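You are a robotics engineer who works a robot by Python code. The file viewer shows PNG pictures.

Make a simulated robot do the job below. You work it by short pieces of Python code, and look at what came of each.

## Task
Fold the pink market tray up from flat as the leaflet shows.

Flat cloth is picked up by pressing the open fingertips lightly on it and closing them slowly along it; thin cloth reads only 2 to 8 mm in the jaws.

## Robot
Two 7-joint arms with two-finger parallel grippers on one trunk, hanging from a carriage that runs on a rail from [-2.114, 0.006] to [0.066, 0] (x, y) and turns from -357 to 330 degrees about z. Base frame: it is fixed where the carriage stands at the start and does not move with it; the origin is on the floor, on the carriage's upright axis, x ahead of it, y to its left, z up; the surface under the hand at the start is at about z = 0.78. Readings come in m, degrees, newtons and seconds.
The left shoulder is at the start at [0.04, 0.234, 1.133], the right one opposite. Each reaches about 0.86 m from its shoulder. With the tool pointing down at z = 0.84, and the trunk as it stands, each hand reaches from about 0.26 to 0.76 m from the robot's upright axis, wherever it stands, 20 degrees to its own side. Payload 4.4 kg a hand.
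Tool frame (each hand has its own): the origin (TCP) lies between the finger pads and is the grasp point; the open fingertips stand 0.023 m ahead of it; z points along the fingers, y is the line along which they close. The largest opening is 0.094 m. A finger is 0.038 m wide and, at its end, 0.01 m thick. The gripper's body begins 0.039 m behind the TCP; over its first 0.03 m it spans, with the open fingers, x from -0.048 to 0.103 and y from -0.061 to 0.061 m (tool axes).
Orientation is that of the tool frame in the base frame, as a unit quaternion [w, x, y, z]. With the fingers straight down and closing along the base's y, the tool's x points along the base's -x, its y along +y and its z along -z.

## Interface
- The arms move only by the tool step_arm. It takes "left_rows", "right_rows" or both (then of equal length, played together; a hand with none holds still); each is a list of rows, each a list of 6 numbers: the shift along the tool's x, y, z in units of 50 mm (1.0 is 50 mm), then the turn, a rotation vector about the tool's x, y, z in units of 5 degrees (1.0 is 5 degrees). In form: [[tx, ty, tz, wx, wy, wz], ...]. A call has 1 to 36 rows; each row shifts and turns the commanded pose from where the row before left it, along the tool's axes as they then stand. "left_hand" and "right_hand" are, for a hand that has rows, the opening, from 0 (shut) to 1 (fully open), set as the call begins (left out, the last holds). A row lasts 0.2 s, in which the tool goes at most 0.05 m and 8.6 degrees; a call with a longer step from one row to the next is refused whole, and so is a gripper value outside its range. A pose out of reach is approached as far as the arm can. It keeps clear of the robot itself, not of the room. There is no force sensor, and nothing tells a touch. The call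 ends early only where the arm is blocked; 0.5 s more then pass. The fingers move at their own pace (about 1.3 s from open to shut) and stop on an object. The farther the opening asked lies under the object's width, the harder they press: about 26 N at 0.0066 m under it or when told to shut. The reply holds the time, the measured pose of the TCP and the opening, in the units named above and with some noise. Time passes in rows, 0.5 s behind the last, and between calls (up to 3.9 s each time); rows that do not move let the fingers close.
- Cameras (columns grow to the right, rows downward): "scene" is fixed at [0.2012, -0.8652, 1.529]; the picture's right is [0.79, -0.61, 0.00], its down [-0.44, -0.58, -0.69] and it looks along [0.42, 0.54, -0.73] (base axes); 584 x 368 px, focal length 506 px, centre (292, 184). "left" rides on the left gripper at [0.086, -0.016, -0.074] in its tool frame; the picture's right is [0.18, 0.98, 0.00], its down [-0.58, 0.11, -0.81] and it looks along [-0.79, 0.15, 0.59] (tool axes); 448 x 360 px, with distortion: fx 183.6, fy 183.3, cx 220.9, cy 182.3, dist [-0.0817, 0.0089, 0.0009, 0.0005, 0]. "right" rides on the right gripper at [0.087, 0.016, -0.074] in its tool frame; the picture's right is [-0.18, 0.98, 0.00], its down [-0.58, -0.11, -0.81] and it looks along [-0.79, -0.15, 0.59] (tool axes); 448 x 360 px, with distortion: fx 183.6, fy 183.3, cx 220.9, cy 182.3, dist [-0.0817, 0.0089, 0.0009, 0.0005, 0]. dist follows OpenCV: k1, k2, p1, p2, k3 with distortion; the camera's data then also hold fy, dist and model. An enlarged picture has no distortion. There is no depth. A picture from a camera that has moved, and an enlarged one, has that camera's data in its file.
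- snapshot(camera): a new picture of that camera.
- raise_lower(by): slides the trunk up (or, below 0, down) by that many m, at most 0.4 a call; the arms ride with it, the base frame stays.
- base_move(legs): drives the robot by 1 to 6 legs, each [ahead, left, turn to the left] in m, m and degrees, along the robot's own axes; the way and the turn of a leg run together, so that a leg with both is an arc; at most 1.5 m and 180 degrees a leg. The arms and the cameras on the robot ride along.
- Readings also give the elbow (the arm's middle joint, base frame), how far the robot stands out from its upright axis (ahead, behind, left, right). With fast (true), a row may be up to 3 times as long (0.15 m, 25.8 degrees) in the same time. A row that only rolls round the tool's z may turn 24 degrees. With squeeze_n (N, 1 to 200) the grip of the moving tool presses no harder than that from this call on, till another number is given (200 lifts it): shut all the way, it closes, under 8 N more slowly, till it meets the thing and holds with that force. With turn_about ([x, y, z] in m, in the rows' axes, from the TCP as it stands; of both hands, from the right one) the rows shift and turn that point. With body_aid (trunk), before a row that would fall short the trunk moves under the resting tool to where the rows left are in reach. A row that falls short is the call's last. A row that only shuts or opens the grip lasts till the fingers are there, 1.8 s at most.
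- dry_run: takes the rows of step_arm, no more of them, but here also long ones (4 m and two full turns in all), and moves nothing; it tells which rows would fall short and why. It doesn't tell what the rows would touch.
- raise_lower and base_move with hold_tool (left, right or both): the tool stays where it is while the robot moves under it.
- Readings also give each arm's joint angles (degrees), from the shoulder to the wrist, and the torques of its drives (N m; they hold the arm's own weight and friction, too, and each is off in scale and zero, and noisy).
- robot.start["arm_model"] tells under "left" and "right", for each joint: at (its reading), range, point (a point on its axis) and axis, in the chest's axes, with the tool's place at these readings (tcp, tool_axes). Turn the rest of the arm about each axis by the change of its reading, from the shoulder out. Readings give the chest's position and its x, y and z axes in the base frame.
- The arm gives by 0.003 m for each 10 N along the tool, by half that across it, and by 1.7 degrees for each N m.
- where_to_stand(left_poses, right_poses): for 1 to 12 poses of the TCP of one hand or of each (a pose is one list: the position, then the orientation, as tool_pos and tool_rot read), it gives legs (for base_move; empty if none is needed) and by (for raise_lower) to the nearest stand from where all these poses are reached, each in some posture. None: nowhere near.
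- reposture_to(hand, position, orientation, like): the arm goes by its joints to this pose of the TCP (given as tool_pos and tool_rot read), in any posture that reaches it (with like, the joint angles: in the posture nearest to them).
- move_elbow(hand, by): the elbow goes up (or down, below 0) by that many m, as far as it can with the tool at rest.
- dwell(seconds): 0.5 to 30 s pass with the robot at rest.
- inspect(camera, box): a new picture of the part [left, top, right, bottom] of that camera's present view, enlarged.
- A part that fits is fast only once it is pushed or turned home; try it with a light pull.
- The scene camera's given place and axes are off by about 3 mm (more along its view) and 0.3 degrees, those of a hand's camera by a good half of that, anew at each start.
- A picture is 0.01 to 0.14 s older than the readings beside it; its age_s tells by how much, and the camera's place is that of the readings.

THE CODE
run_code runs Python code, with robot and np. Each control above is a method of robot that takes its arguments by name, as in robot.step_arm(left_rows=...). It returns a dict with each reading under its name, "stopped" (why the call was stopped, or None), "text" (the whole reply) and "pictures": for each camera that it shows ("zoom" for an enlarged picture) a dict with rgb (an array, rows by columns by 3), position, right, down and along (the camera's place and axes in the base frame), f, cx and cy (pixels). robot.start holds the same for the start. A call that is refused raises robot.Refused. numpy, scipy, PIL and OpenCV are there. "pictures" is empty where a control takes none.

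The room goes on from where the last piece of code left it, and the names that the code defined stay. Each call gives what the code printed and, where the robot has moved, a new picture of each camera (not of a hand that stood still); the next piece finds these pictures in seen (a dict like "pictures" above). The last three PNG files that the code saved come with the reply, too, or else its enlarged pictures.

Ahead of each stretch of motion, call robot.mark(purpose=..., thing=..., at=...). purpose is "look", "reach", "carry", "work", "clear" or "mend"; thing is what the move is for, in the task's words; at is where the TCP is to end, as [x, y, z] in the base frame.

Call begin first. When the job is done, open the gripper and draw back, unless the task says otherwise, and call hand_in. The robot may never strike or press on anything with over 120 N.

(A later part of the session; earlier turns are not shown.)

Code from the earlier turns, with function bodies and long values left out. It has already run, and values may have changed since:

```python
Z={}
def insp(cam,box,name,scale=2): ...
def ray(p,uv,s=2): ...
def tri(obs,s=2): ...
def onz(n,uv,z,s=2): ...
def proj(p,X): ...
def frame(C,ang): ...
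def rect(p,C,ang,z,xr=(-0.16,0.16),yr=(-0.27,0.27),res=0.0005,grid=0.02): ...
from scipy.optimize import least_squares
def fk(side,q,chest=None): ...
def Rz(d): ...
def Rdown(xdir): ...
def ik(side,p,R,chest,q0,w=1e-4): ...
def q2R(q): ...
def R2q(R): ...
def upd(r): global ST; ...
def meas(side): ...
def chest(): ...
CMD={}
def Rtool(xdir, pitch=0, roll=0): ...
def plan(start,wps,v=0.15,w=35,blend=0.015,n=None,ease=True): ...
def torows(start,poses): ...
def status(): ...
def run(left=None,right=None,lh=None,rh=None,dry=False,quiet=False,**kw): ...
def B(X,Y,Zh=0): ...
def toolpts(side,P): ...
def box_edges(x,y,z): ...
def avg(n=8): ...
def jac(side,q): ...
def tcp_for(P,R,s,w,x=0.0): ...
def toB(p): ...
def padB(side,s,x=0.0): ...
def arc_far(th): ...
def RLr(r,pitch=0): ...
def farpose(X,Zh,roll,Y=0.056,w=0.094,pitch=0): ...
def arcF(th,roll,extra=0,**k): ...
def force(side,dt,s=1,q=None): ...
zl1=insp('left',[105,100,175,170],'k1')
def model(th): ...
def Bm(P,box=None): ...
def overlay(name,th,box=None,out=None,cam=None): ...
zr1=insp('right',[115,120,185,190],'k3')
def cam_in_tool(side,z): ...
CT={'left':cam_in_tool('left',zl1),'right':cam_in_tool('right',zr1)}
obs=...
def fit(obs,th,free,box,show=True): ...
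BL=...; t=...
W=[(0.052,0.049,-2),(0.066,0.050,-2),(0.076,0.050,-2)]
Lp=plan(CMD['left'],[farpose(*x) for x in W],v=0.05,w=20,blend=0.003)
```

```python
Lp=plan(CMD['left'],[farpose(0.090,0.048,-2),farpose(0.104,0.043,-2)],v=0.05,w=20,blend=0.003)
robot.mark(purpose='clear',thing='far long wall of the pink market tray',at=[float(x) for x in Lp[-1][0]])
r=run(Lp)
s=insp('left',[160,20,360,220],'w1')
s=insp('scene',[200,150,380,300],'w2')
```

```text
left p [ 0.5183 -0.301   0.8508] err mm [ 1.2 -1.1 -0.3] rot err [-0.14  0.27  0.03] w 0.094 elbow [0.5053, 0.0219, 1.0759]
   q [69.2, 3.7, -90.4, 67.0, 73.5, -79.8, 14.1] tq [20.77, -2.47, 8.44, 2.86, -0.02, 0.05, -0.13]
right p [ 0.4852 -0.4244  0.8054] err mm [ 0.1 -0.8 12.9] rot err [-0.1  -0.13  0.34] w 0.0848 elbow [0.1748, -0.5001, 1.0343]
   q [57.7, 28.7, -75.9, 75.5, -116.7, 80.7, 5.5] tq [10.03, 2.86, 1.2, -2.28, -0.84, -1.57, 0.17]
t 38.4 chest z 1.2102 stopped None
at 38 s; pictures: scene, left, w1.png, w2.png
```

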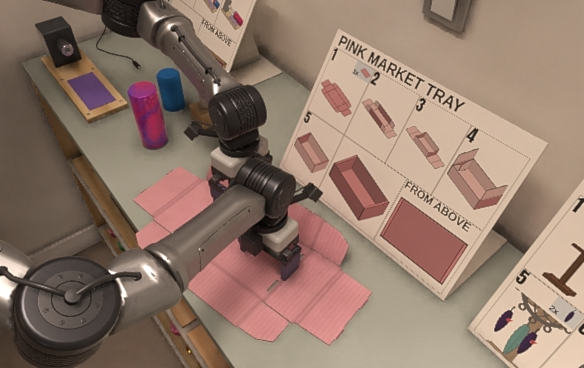

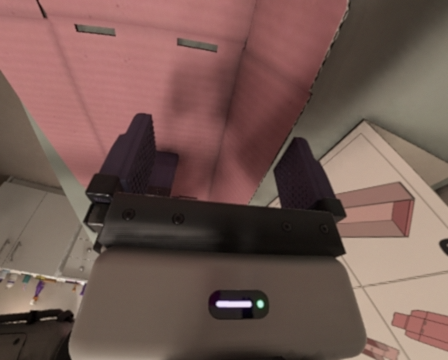

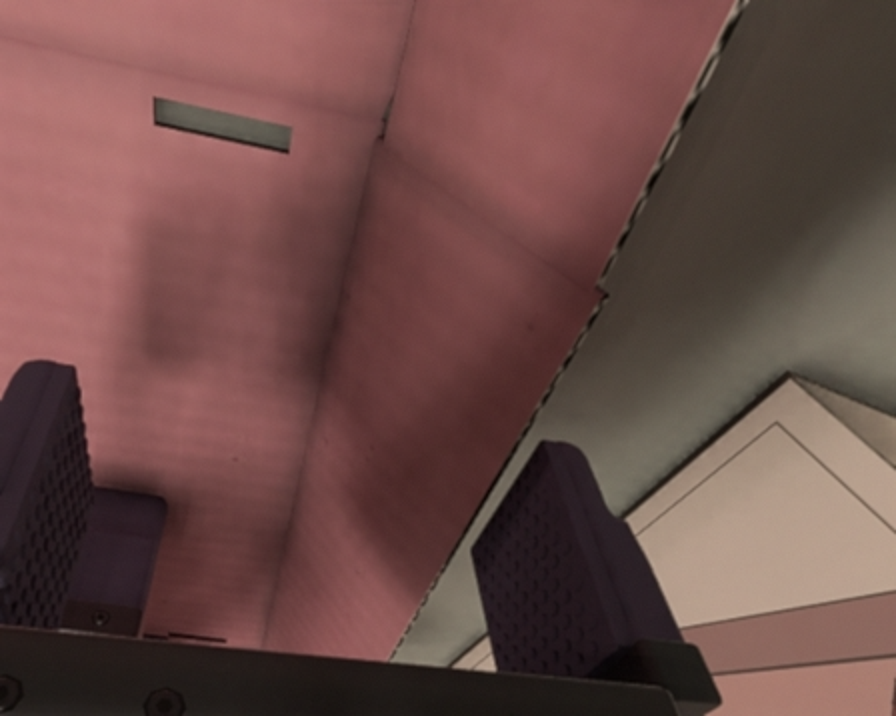

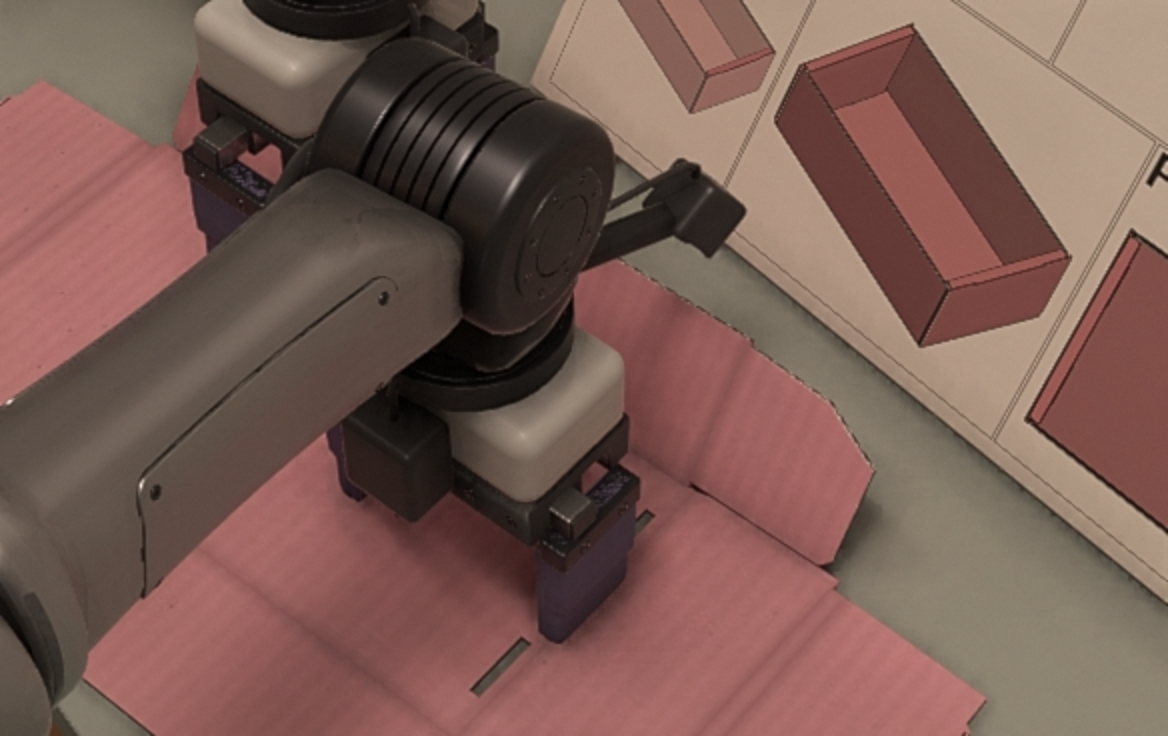

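```python
t,b=fit([('w1','slotFL',3,(153,97)),('w1','slotFL',2,(291,127)),('w1','slotFL',1,(289,153)),('w1','F',1,(606,294)),('w1','slotFR',1,(225,639))],{'F':55},['x','y','a','F'],BL)
t,b=fit([('v1','slotFL',3,(298,125)),('v1','slotFL',2,(423,152)),('v1','slotNL',3,(93,79)),('v1','F',1,(636,318)),('v1','slotFR',1,(284,635))],{'F':55},['x','y','a','F'],BL)
BS={'C':np.array([0.4716,-0.367,0.782]),'a':13.0}
t,BS=fit([('w2','slotNR',3,(529,643)),('w2','slotNR',2,(478,697)),('w2','slotFR',2,(655,517)),('w2','IR',1,(985,699)),('w2','ER',1,(837,577)),('w2','FR',3,(875,467)),('w2','F',2,(751,338))],{'F':55},['x','y','a','F'],BS)
overlay('w2',t,BS)
```

```text
{'F': np.float64(56.6)} {'C': array([ 0.4715, -0.3705,  0.7807]), 'a': np.float64(13.688882712915772)} res [ 0.7 -0.7 -1.1 -1.5 -2.1 -2.5  0.8  4.1  2.9  2.9]
{'F': np.float64(80.2)} {'C': array([ 0.4709, -0.371 ,  0.7807]), 'a': np.float64(13.431086394638385)} res [ 1.3 -1.5  0.3 -1.5 -2.4 -0.9 -0.4  3.7  3.2  2.3]
{'F': np.float64(53.3)} {'C': array([ 0.4697, -0.3678,  0.782 ]), 'a': np.float64(13.552727163862537)} res [ 0.4  0.4  0.8 -0.8 -2.4 -1.9  1.6 -2.3 -0.4  2.3 -1.6  3.3  1.6 -0.9]
at 38 s; pictures: w2o.png
```

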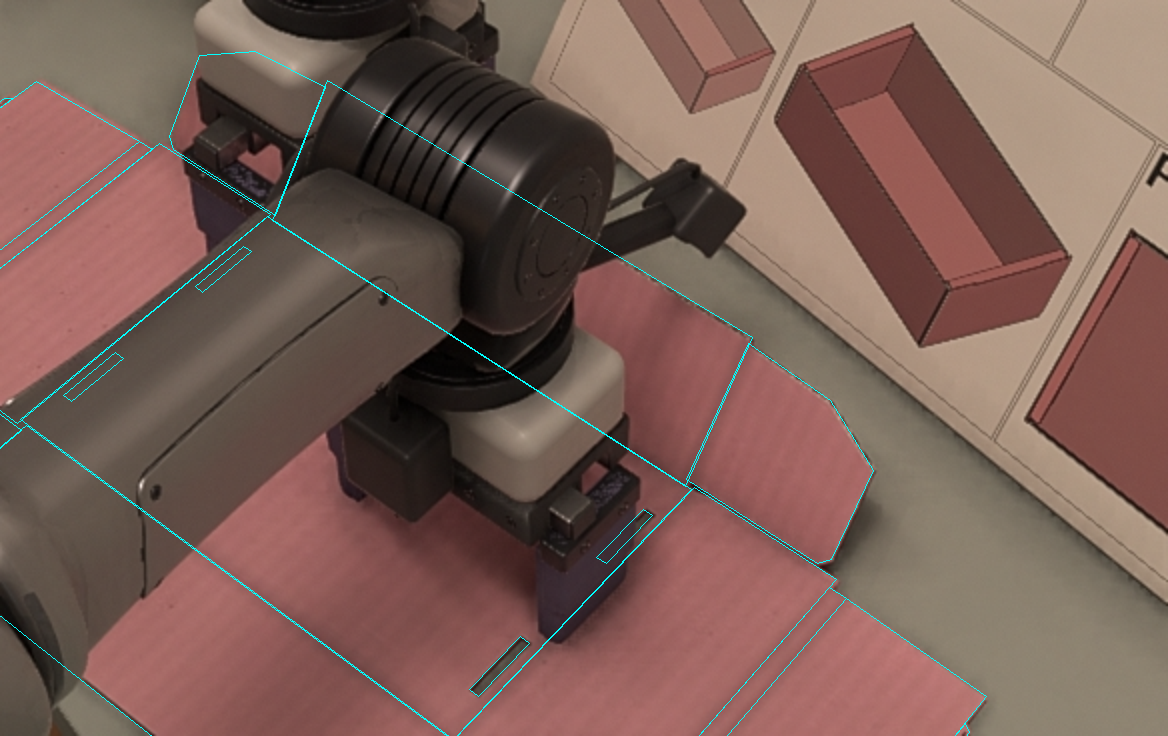

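```python
BOX={'C':np.array([0.4706,-0.369,0.7824]),'a':13.5}
RR=Rtool(BOX['a'])
def hold_at(X,Y,press,R=None): return (B(X,Y,0.023-press),RR if R is None else R)
c0=CMD['right'];up=(np.array([c0[0][0],c0[0][1],0.8095]),c0[1])
Rp=[((c0[0]+up[0])/2,c0[1]),up]+plan(up,[hold_at(-0.026,-0.056,-0.004)],n=2,ease=False)+[hold_at(-0.026,-0.056,0.002),hold_at(-0.026,-0.056,0.010)]
def wallpt(th,r): t=np.radians(th);return 0.064+r*np.cos(t),r*np.sin(t)-0.0005
W=[(0.094,0.047,-2),(0.078,0.051,-2),(0.062,0.053,-2)]+[wallpt(t,0.053)+(-2,) for t in (105,118,130,142,150,157)]
Lp=[CMD['left']]*4+plan(CMD['left'],[farpose(*x) for x in W],v=0.055,w=20,blend=0.003)
r=run(Lp,Rp,dry=True)
if 'every row is in reach' in r['text']:
    robot.mark(purpose='work',thing='far long wall of the pink market tray',at=[float(x) for x in Lp[-1][0]])
    r=run(Lp,Rp)
    print(padB('left',1)*1000,padB('left',-1)*1000)
    s=insp('left',[130,20,330,220],'u1')
    s=insp('scene',[200,150,380,300],'u2')
```

```text
every row is in reach
left p [ 0.4316 -0.3196  0.8347] err mm [4.2 2.2 7.5] rot err [ 0.47 -1.94  0.15] w 0.094 elbow [0.4808, -0.0004, 1.0585]
   q [66.7, -1.5, -93.7, 73.1, 68.4, -80.7, 27.9] tq [9.85, -7.3, 4.93, 3.96, 1.59, 1.82, -0.31]
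right p [ 0.4583 -0.4299  0.8067] err mm [-0.1 -0.4 11.3] rot err [-0.13  0.1   0.05] w 0.0849 elbow [0.1487, -0.513, 1.0322]
   q [56.3, 33.1, -76.2, 81.8, -116.9, 80.9, 6.7] tq [14.0, 2.12, 3.62, -2.26, -1.29, -2.15, -0.13]
t 42.0 chest z 1.2112 stopped None
[20.6096 57.26   29.3   ] [-73.3901  57.0189  29.3   ]
at 43 s; pictures: scene, right, left, u1.png, u2.png
```

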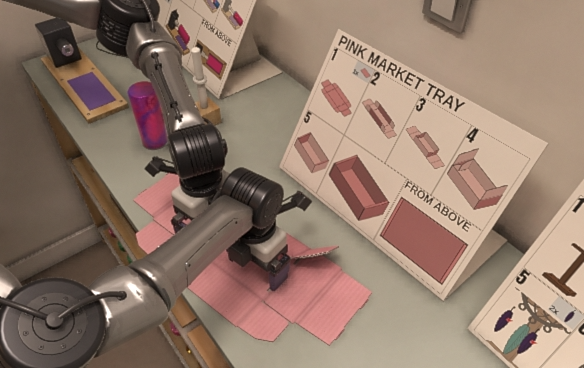

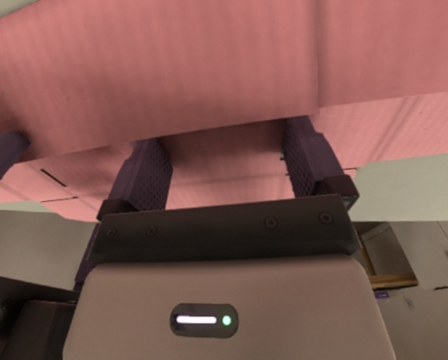

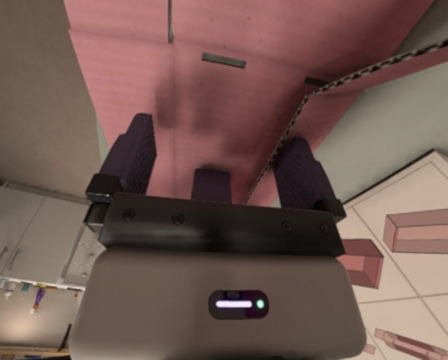

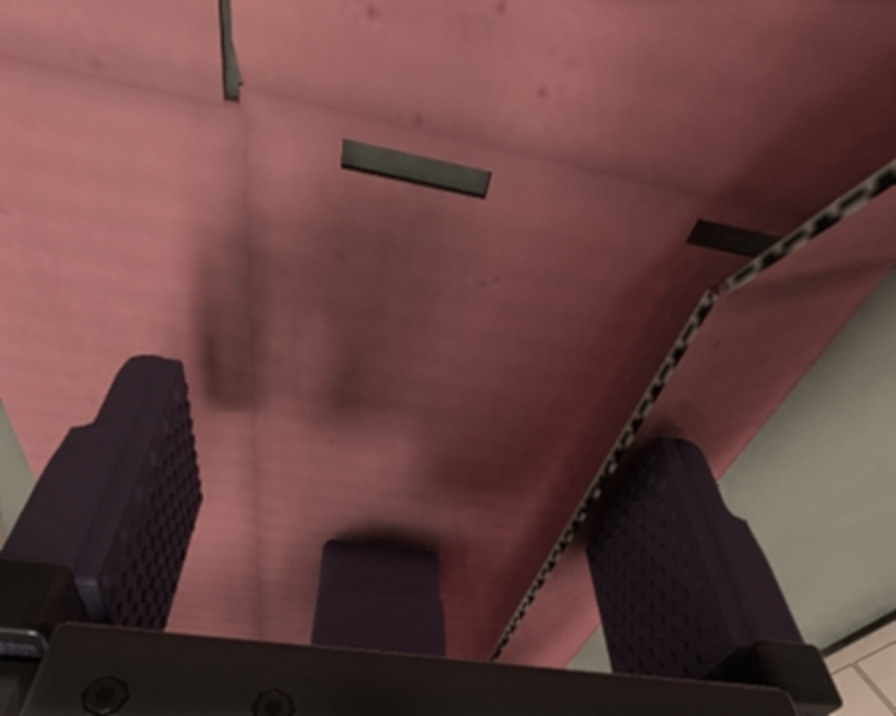

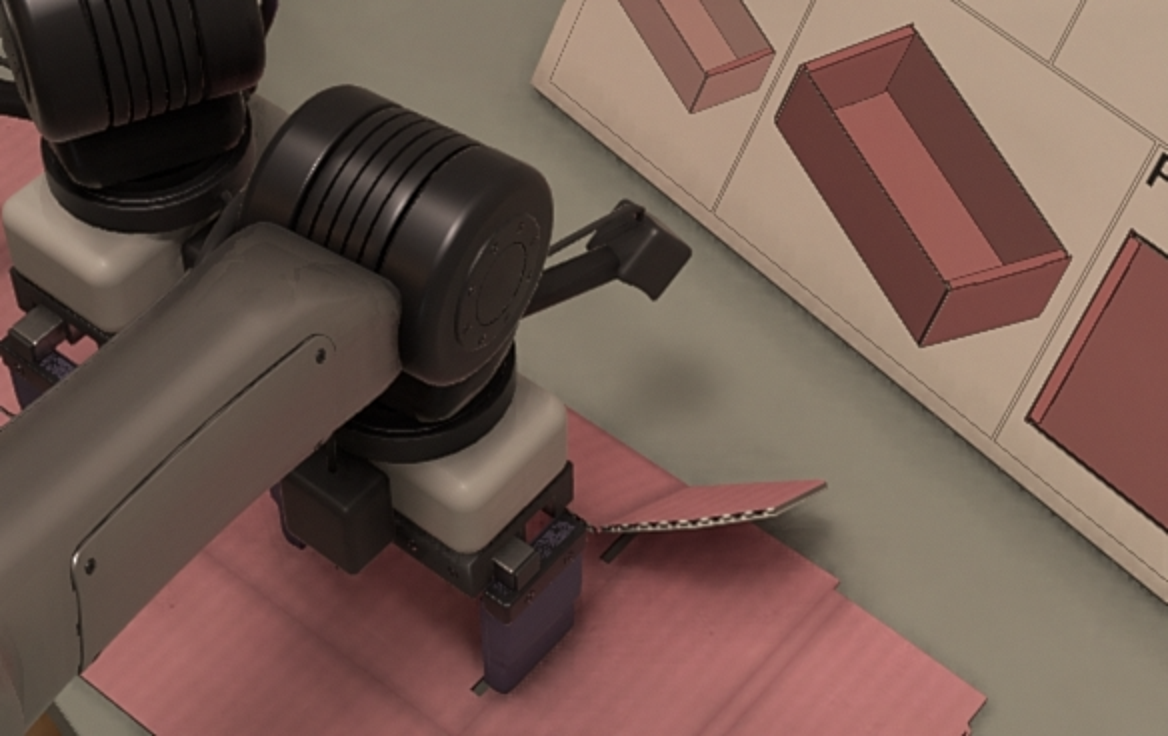

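```python
W=[wallpt(t,0.053)+(-2,) for t in (142,130,118,105,92)]+[(0.078,0.051,-2),(0.090,0.050,-2)]
Lp=plan(CMD['left'],[farpose(*x) for x in W],v=0.06,w=20,blend=0.003)
robot.mark(purpose='clear',thing='far long wall of the pink market tray',at=[float(x) for x in Lp[-1][0]])
r=run(Lp)
s=insp('left',[160,0,380,220],'w1')
s=insp('scene',[200,150,380,300],'w2')
```

```text
left p [ 0.4999 -0.3041  0.859 ] err mm [-0.2  0.2  2. ] rot err [ 0.05  0.13 -0.34] w 0.094 elbow [0.5022, 0.0178, 1.0754]
   q [69.0, 3.1, -89.8, 69.5, 72.5, -81.3, 17.8] tq [20.87, -2.4, 9.08, 2.93, 0.13, 0.13, -0.14]
right p [ 0.4584 -0.4301  0.8067] err mm [ 0.  -0.6 11.3] rot err [0.   0.   0.17] w 0.0849 elbow [0.1491, -0.513, 1.0339]
   q [56.3, 32.9, -76.1, 81.6, -116.9, 80.7, 6.6] tq [12.58, 4.09, 2.84, -1.64, -0.99, -1.35, -0.06]
t 46.3 chest z 1.2108 stopped None
at 46 s; pictures: scene, left, w1.png, w2.png
```

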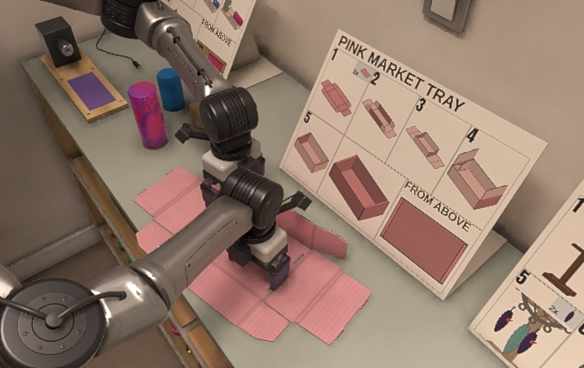

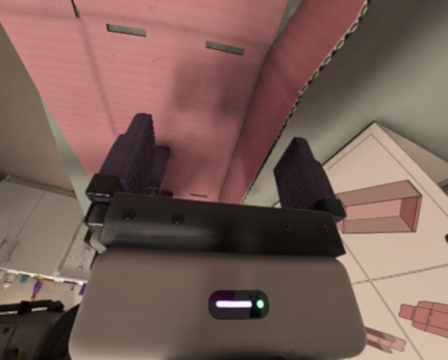

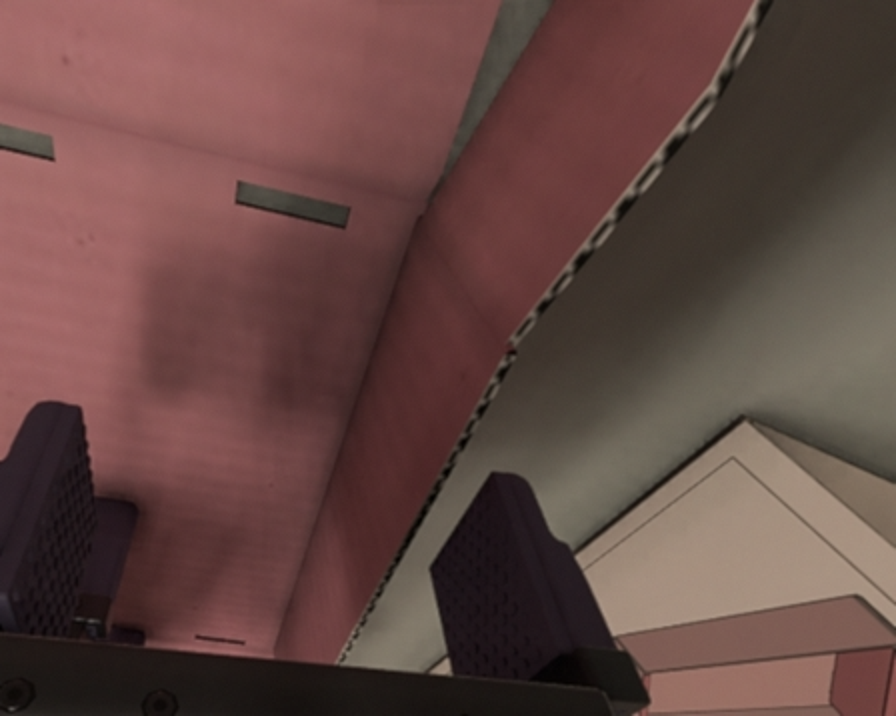

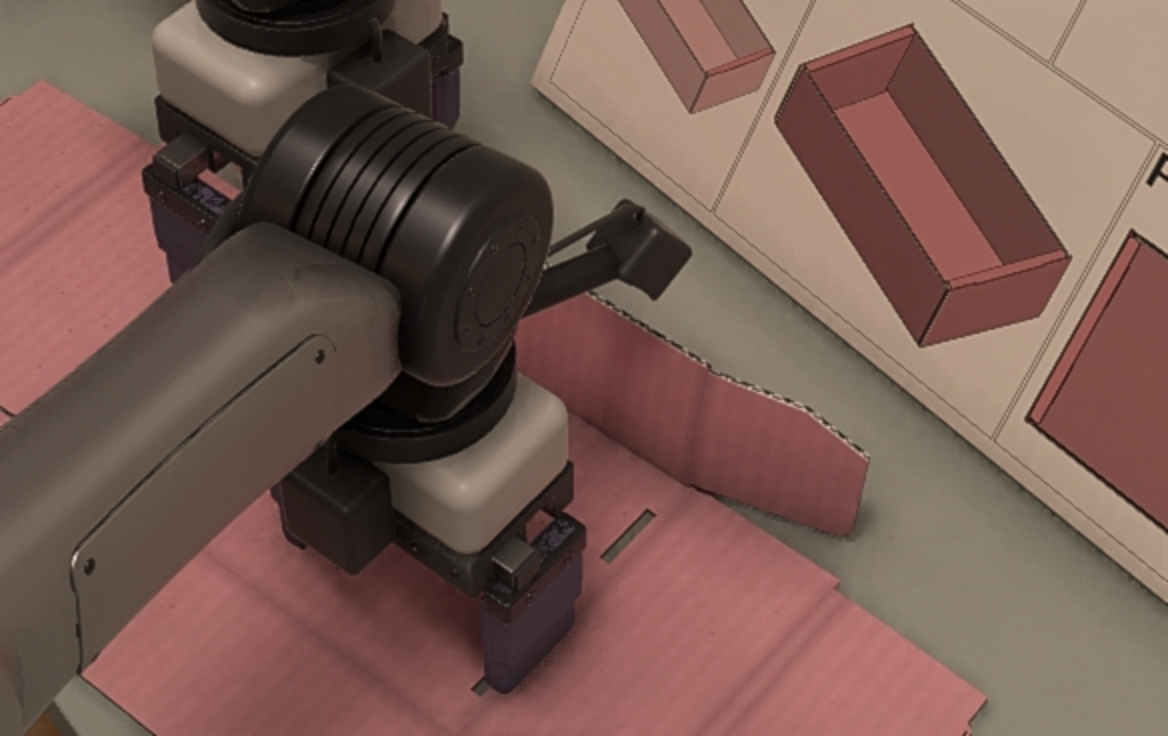

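```python
t,b=fit([('w1','slotFL',3,(237,181)),('w1','slotFL',2,(351,207)),('w1','slotNL',3,(53,136)),('w1','F',1,(512,353)),('w1','FL',2,(719,86)),('w1','slotFR',1,(244,642))],{'F':80,'FL':-10},['x','y','a','F','FL'],BL)
overlay('w1',t,b)
t,b=fit([('w2','slotFR',3,(608,562)),('w2','slotNR',2,(478,697)),('w2','slotFR',2,(655,515)),('w2','IR',1,(987,699)),('w2','ER',1,(838,579)),('w2','FR',3,(868,459)),('w2','FR',2,(806,407)),('w2','F',2,(709,367))],{'F':80,'FR':-10},['x','y','a','F','FR'],BS)
overlay('w2',t,b)
t,b=fit([('u2','FR',3,(826,484)),('u2','FR',2,(776,513)),('u2','F',2,(598,530))],{'F':140,'FR':-30},['F','FR'],b)
t,b=fit([('u1','slotNL',3,(492,172)),('u1','slotNL',2,(343,139)),('u1','slotFL',3,(698,219)),('u1','F',1,(713,293))],{'F':140,'FL':-30},['x','y','a','F'],BL)
```

```text
{'F': np.float64(83.1), 'FL': np.float64(-17.8)} {'C': array([ 0.4737, -0.3699,  0.7807]), 'a': np.float64(13.51235485627904)} res [ 2.5 -0.7 -0.  -0.3 -2.9 -0.5 -0.4  1.9  0.2 -0.1  1.7  2.4]
{'F': np.float64(81.8), 'FR': np.float64(-18.4)} {'C': array([ 0.4709, -0.3678,  0.782 ]), 'a': np.float64(13.15383783399258)} res [-0.4  1.4  1.3 -1.8 -0.5  0.3  0.3 -0.1  0.1  1.5  0.5 -0.6 -0.4  1.2 -1.  -1.8]
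{'F': np.float64(135.3), 'FR': np.float64(-29.4)} {'C': array([ 0.4709, -0.3678,  0.782 ]), 'a': np.float64(13.15383783399258)} res [-26.2  10.9 -61.  -18.6  13.  -37.2]
{'F': np.float64(147.7), 'FL': -30} {'C': array([ 0.4714, -0.3707,  0.7807]), 'a': np.float64(13.274838823412091)} res [-2.5  0.1  1.  -0.2  1.   1.1  0.4 -0.6]
at 46 s; pictures: w1o.png, w2o.png
```

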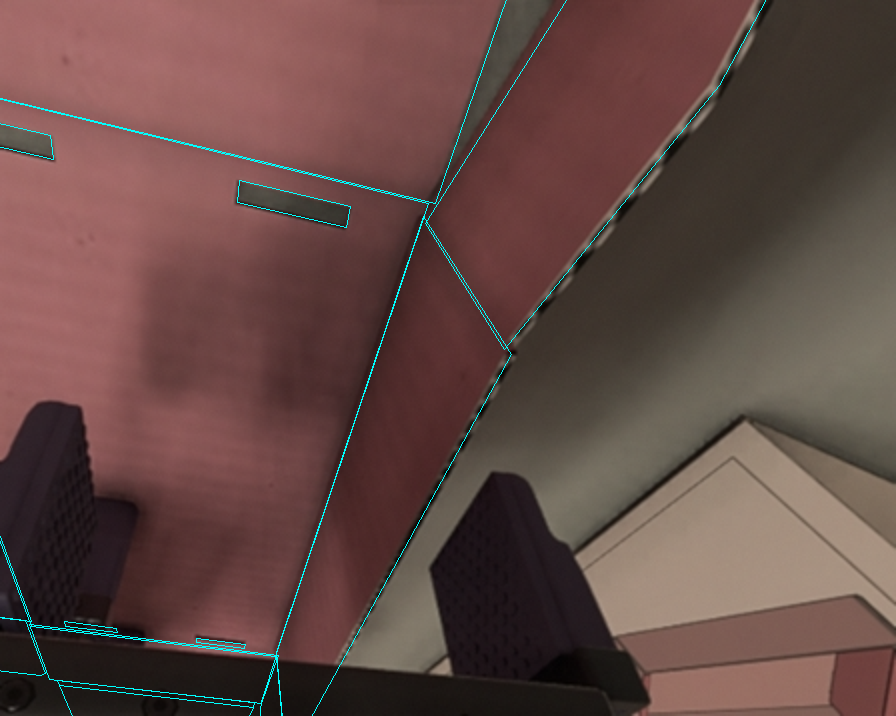

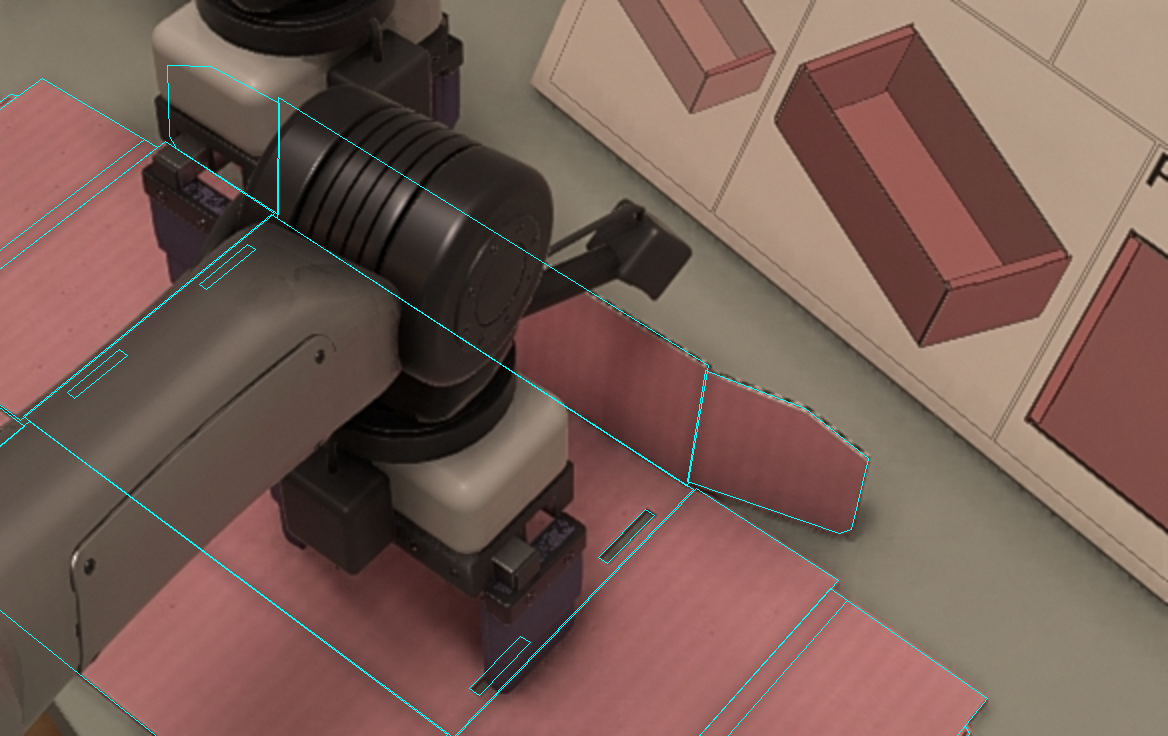

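```python
BOX={'C':np.array([0.4712,-0.369,0.7824]),'a':13.3}
RR=Rtool(BOX['a'])
def nearpose(X,Zh,roll,Y=0.083,w=0.04,yaw=0,pitch=0):
    R=Rtool(90+BOX['a']+yaw,pitch,roll); return (tcp_for(B(X,Y,Zh),R,-1,w),R)
c0=CMD['right'];up=(np.array([c0[0][0],c0[0][1],0.8105]),c0[1])
Rp=[((c0[0]+up[0])/2,c0[1]),up]+plan(up,[hold_at(0.026,-0.050,-0.005)],n=4)+[hold_at(0.026,-0.050,0.001),hold_at(0.026,-0.050,0.007),hold_at(0.026,-0.050,0.012)]
l0=CMD['left'];l1=(l0[0]+[0,0,0.014],l0[1]);l2=(l0[0]+[-0.002,0.002,0.028],l0[1])
Lp=[l1,l2]+plan(l2,[nearpose(-0.03,0.075,5),nearpose(-0.12,0.04,20,yaw=-6),nearpose(-0.142,0.008,25,yaw=-6)],v=0.11,w=25,blend=0.02)
r=run(Lp,Rp,dry=True)
if 'every row is in reach' in r['text']:
    robot.mark(purpose='reach',thing='near long wall of the pink market tray',at=[float(x) for x in Lp[-1][0]])
    r=run(Lp,Rp,lh=0.04/0.094)
    print(padB('left',-1)*1000)
    s=insp('left',[60,0,330,220],'w1')
    s=insp('scene',[110,130,330,320],'w2')
    rect(Z['w1'],BOX['C'],np.radians(BOX['a']),0.7805,xr=(-0.17,0.0),yr=(-0.03,0.2),res=0.00025,grid=0.01).save('r3.png')
```

```text
every row is in reach
left p [ 0.3231 -0.3196  0.8205] err mm [0.8 0.2 0.8] rot err [ 0.03 -0.29 -0.24] w 0.0399 elbow [0.4274, -0.0663, 1.0638]
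   q [67.2, -14.5, -108.7, 81.2, 52.3, -93.7, 48.0] tq [15.32, -5.52, 8.46, 3.13, -0.37, -0.34, -0.08]
right p [ 0.5093 -0.4126  0.8063] err mm [ 1.3 -0.9 12.9] rot err [-0.13  0.1   0.14] w 0.0849 elbow [0.1963, -0.4782, 1.0332]
   q [59.1, 24.6, -76.2, 70.5, -116.5, 80.9, 4.1] tq [11.44, 2.17, 1.57, -2.01, -1.0, -1.78, -0.16]
t 49.5 chest z 1.2092 stopped None
[-140.9248   83.0343    8.781 ]
at 49 s; pictures: scene, right, left, w1.png, w2.png, r3.png
```

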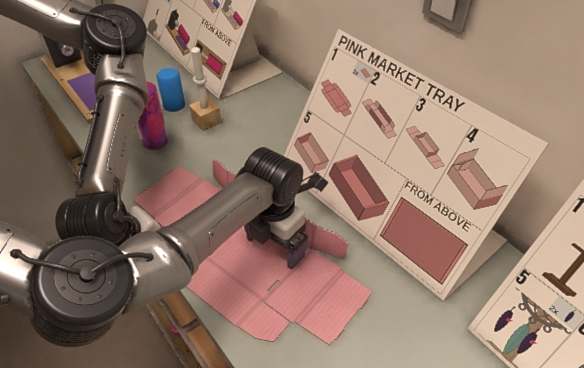

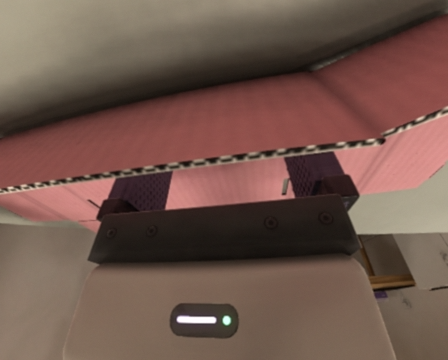

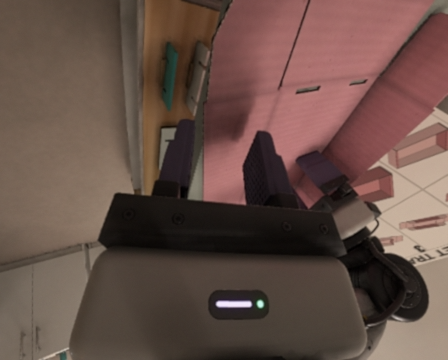

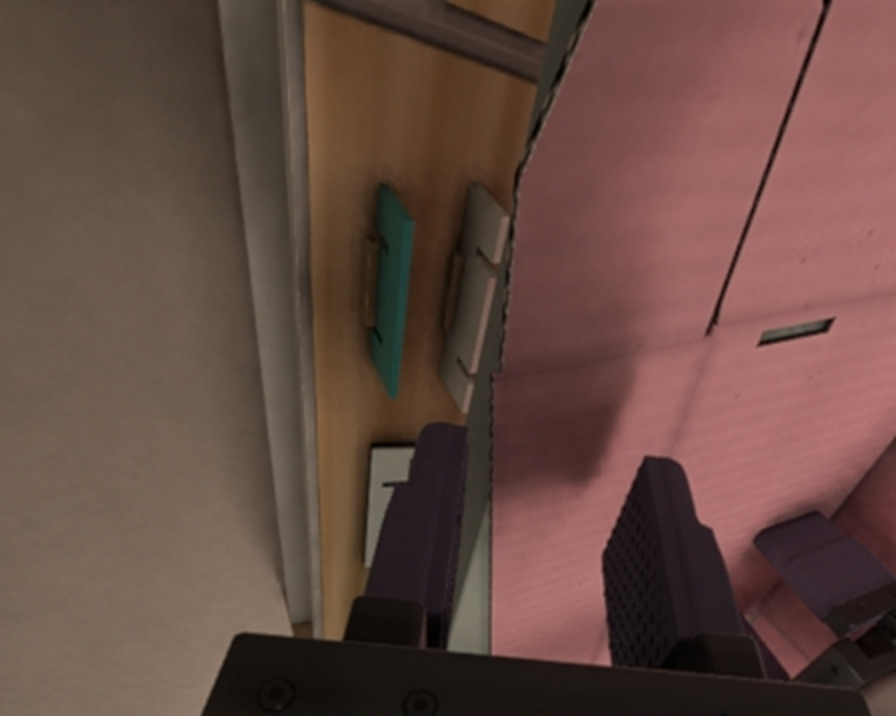

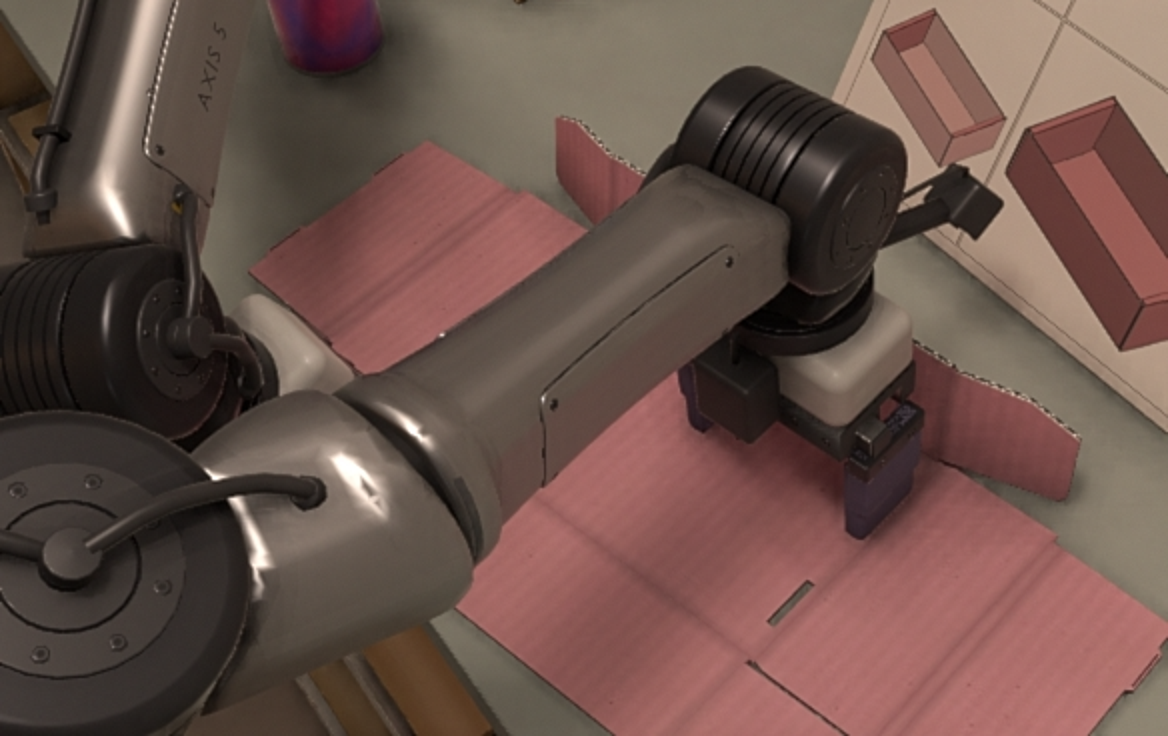

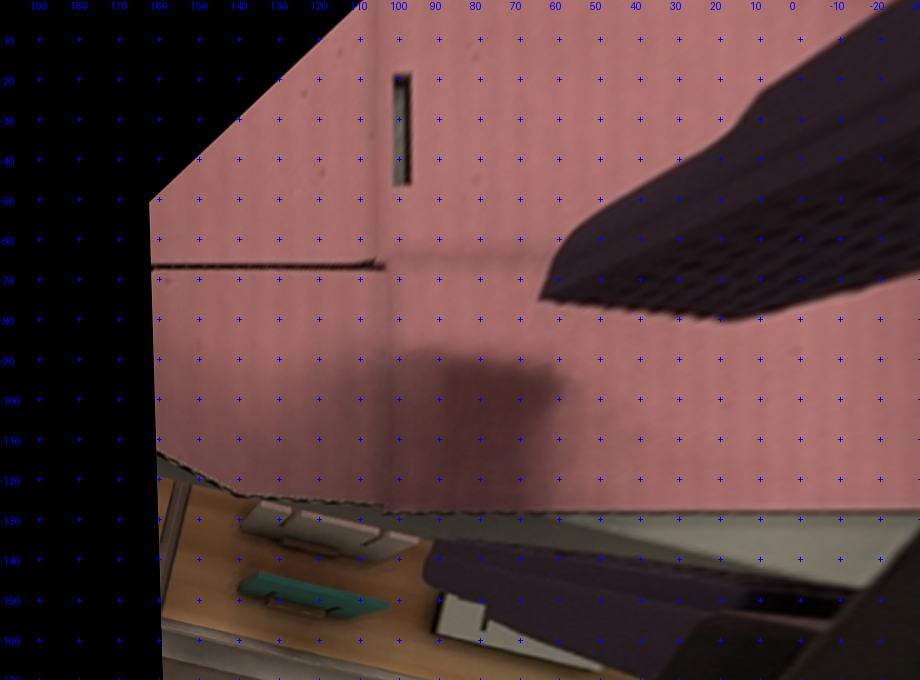

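```python
Lp=plan(CMD['left'],[nearpose(-0.138,-0.010,25,yaw=-6),nearpose(-0.1305,-0.010,25,yaw=-6)],v=0.035,blend=0.003,ease=False)
Lp+=[nearpose(-0.1300,-0.0055,25,yaw=-6),nearpose(-0.1268,0.0,25,yaw=-5),nearpose(-0.1236,0.0077,25,yaw=-3),nearpose(-0.121,0.0145,25,yaw=-1.5),nearpose(-0.118,0.0213,25),nearpose(-0.1137,0.0285,24),nearpose(-0.1086,0.035,22)]
robot.mark(purpose='work',thing='near long wall of the pink market tray',at=[float(x) for x in Lp[-1][0]])
r=run(Lp)
print(padB('left',-1)*1000)
s=insp('left',[110,0,380,220],'w1')
```

```text
left p [ 0.3546 -0.3082  0.8468] err mm [-1.5  2.7  0.6] rot err [-0.16  0.07 -0.17] w 0.041 elbow [0.453, -0.0473, 1.0743]
   q [69.4, -9.6, -104.1, 84.2, 56.0, -94.8, 49.6] tq [18.9, -2.13, 10.05, 2.24, -0.54, -0.88, -0.1]
right p [ 0.5104 -0.4136  0.8064] err mm [ 2.4 -1.9 13. ] rot err [-0.1  -0.13 -0.67] w 0.0849 elbow [0.1982, -0.482, 1.0362]
   q [59.0, 24.3, -76.1, 69.9, -116.6, 80.7, 4.6] tq [10.25, 3.05, 0.84, -1.42, -0.78, -0.84, -0.47]
t 52.1 chest z 1.2099 stopped None
[-109.9279   85.9532   35.4137]
at 52 s; pictures: scene, left, w1.png
```

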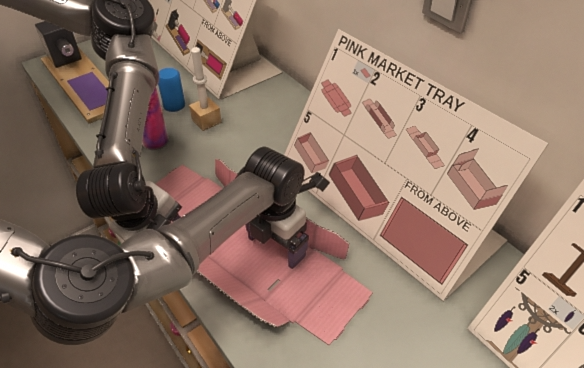

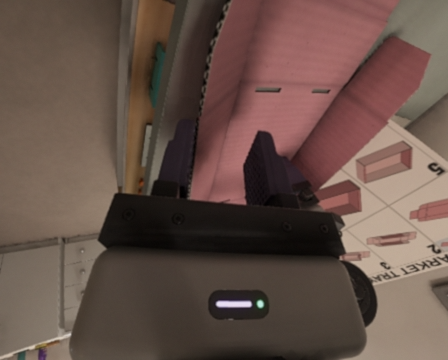

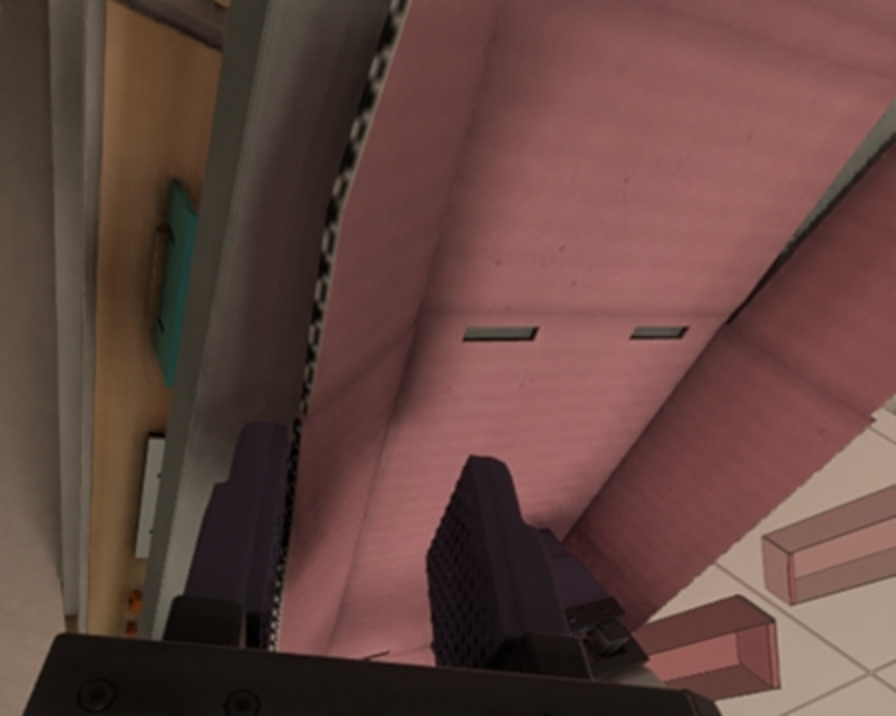

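```python
t,b=fit([('w1','slotNL',3,(539,326)),('w1','slotNL',2,(465,326)),('w1','slotFL',3,(633,326)),('w1','slotFL',2,(690,326)),('w1','N',1,(299,418)),('w1','F',1,(874,420)),('w1','slotNR',0,(388,653))],{'F':80,'N':40},['x','y','z','a','F','N'],BL)
s=insp('scene',[150,150,380,360],'w2')
overlay('w2',{'F':82,'N':t['N'],'FR':-18,'FL':-18},{'C':np.array([0.4712,-0.3678,0.782]),'a':13.3})
```

```text
{'F': np.float64(81.1), 'N': np.float64(41.3)} {'C': array([ 0.4748, -0.3708,  0.778 ]), 'a': np.float64(12.38293597069082)} res [-1.3 -0.8  1.4 -1.3  1.5 -0.2 -2.6  0.1 -0.4  0.8  0.9  2.3  0.7 -2.5]
at 52 s; pictures: w2.png, w2o.png
```

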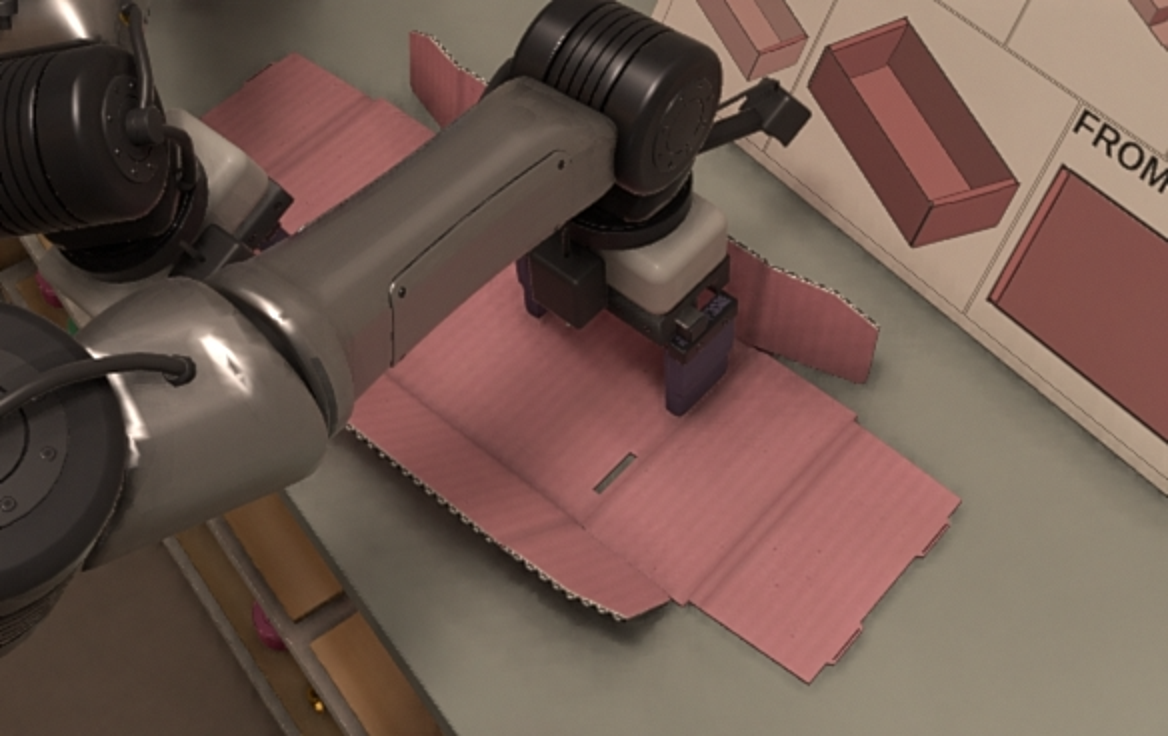

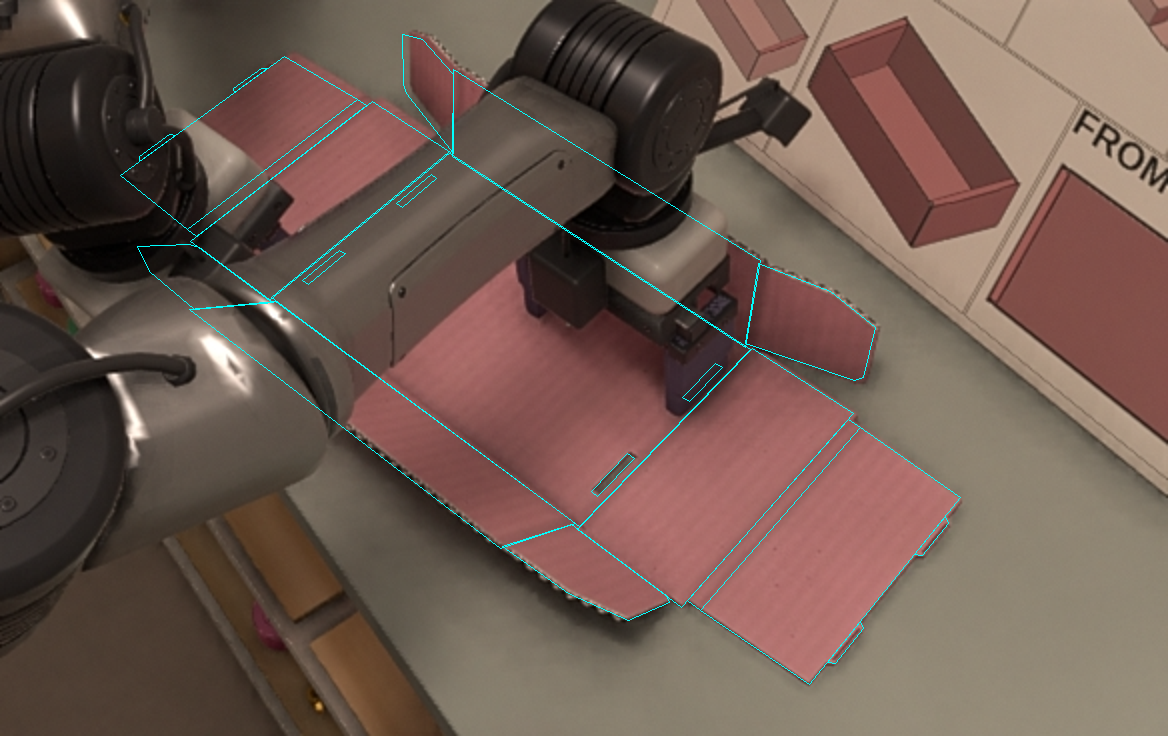

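```python
BOX={'C':np.array([0.4730,-0.3688,0.7824]),'a':12.7}
def npt(th,r=0.053): t=np.radians(th);return -0.0668-r*np.cos(t),r*np.sin(t)-0.0007
W=[nearpose(-0.098,0.044,17,0.082),nearpose(-0.082,0.050,10,0.080),nearpose(-0.064,0.053,3,0.078)]+[nearpose(*npt(t),2,0.077) for t in (105,118,130,142,152)]
Lp=plan(CMD['left'],W,v=0.05,w=22,blend=0.003)
r=run(Lp,dry=True)
if 'every row is in reach' in r['text']:
    robot.mark(purpose='work',thing='near long wall of the pink market tray',at=[float(x) for x in Lp[-1][0]])
    r=run(Lp)
    pb=padB('left',-1);print(pb*1000,np.degrees(np.arctan2(pb[2]+0.0007,-(pb[0]+0.0668))))
    s=insp('left',[110,0,380,220],'w1')
    s=insp('scene',[150,150,380,360],'w2')
```

```text
every row is in reach
left p [ 0.4533 -0.2946  0.8371] err mm [-2.  -0.7  6.8] rot err [-0.31  0.83 -0.52] w 0.0413 elbow [0.4995, 0.0214, 1.064]
   q [67.5, 3.2, -94.1, 77.6, 68.0, -80.8, 26.6] tq [16.87, 2.59, 5.56, -1.73, -2.03, -0.09, -0.17]
right p [ 0.5106 -0.4137  0.8064] err mm [ 2.6 -2.  13. ] rot err [-0.1  -0.13 -0.67] w 0.0849 elbow [0.1955, -0.4803, 1.0364]
   q [58.9, 24.2, -76.1, 69.8, -116.6, 80.5, 4.5] tq [10.27, 3.68, 0.51, -1.27, -0.51, -0.67, -0.59]
t 55.3 chest z 1.2112 stopped None
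[-23.0982  76.8504  31.2979] 143.78884801572113
at 56 s; pictures: scene, left, w1.png, w2.png
```

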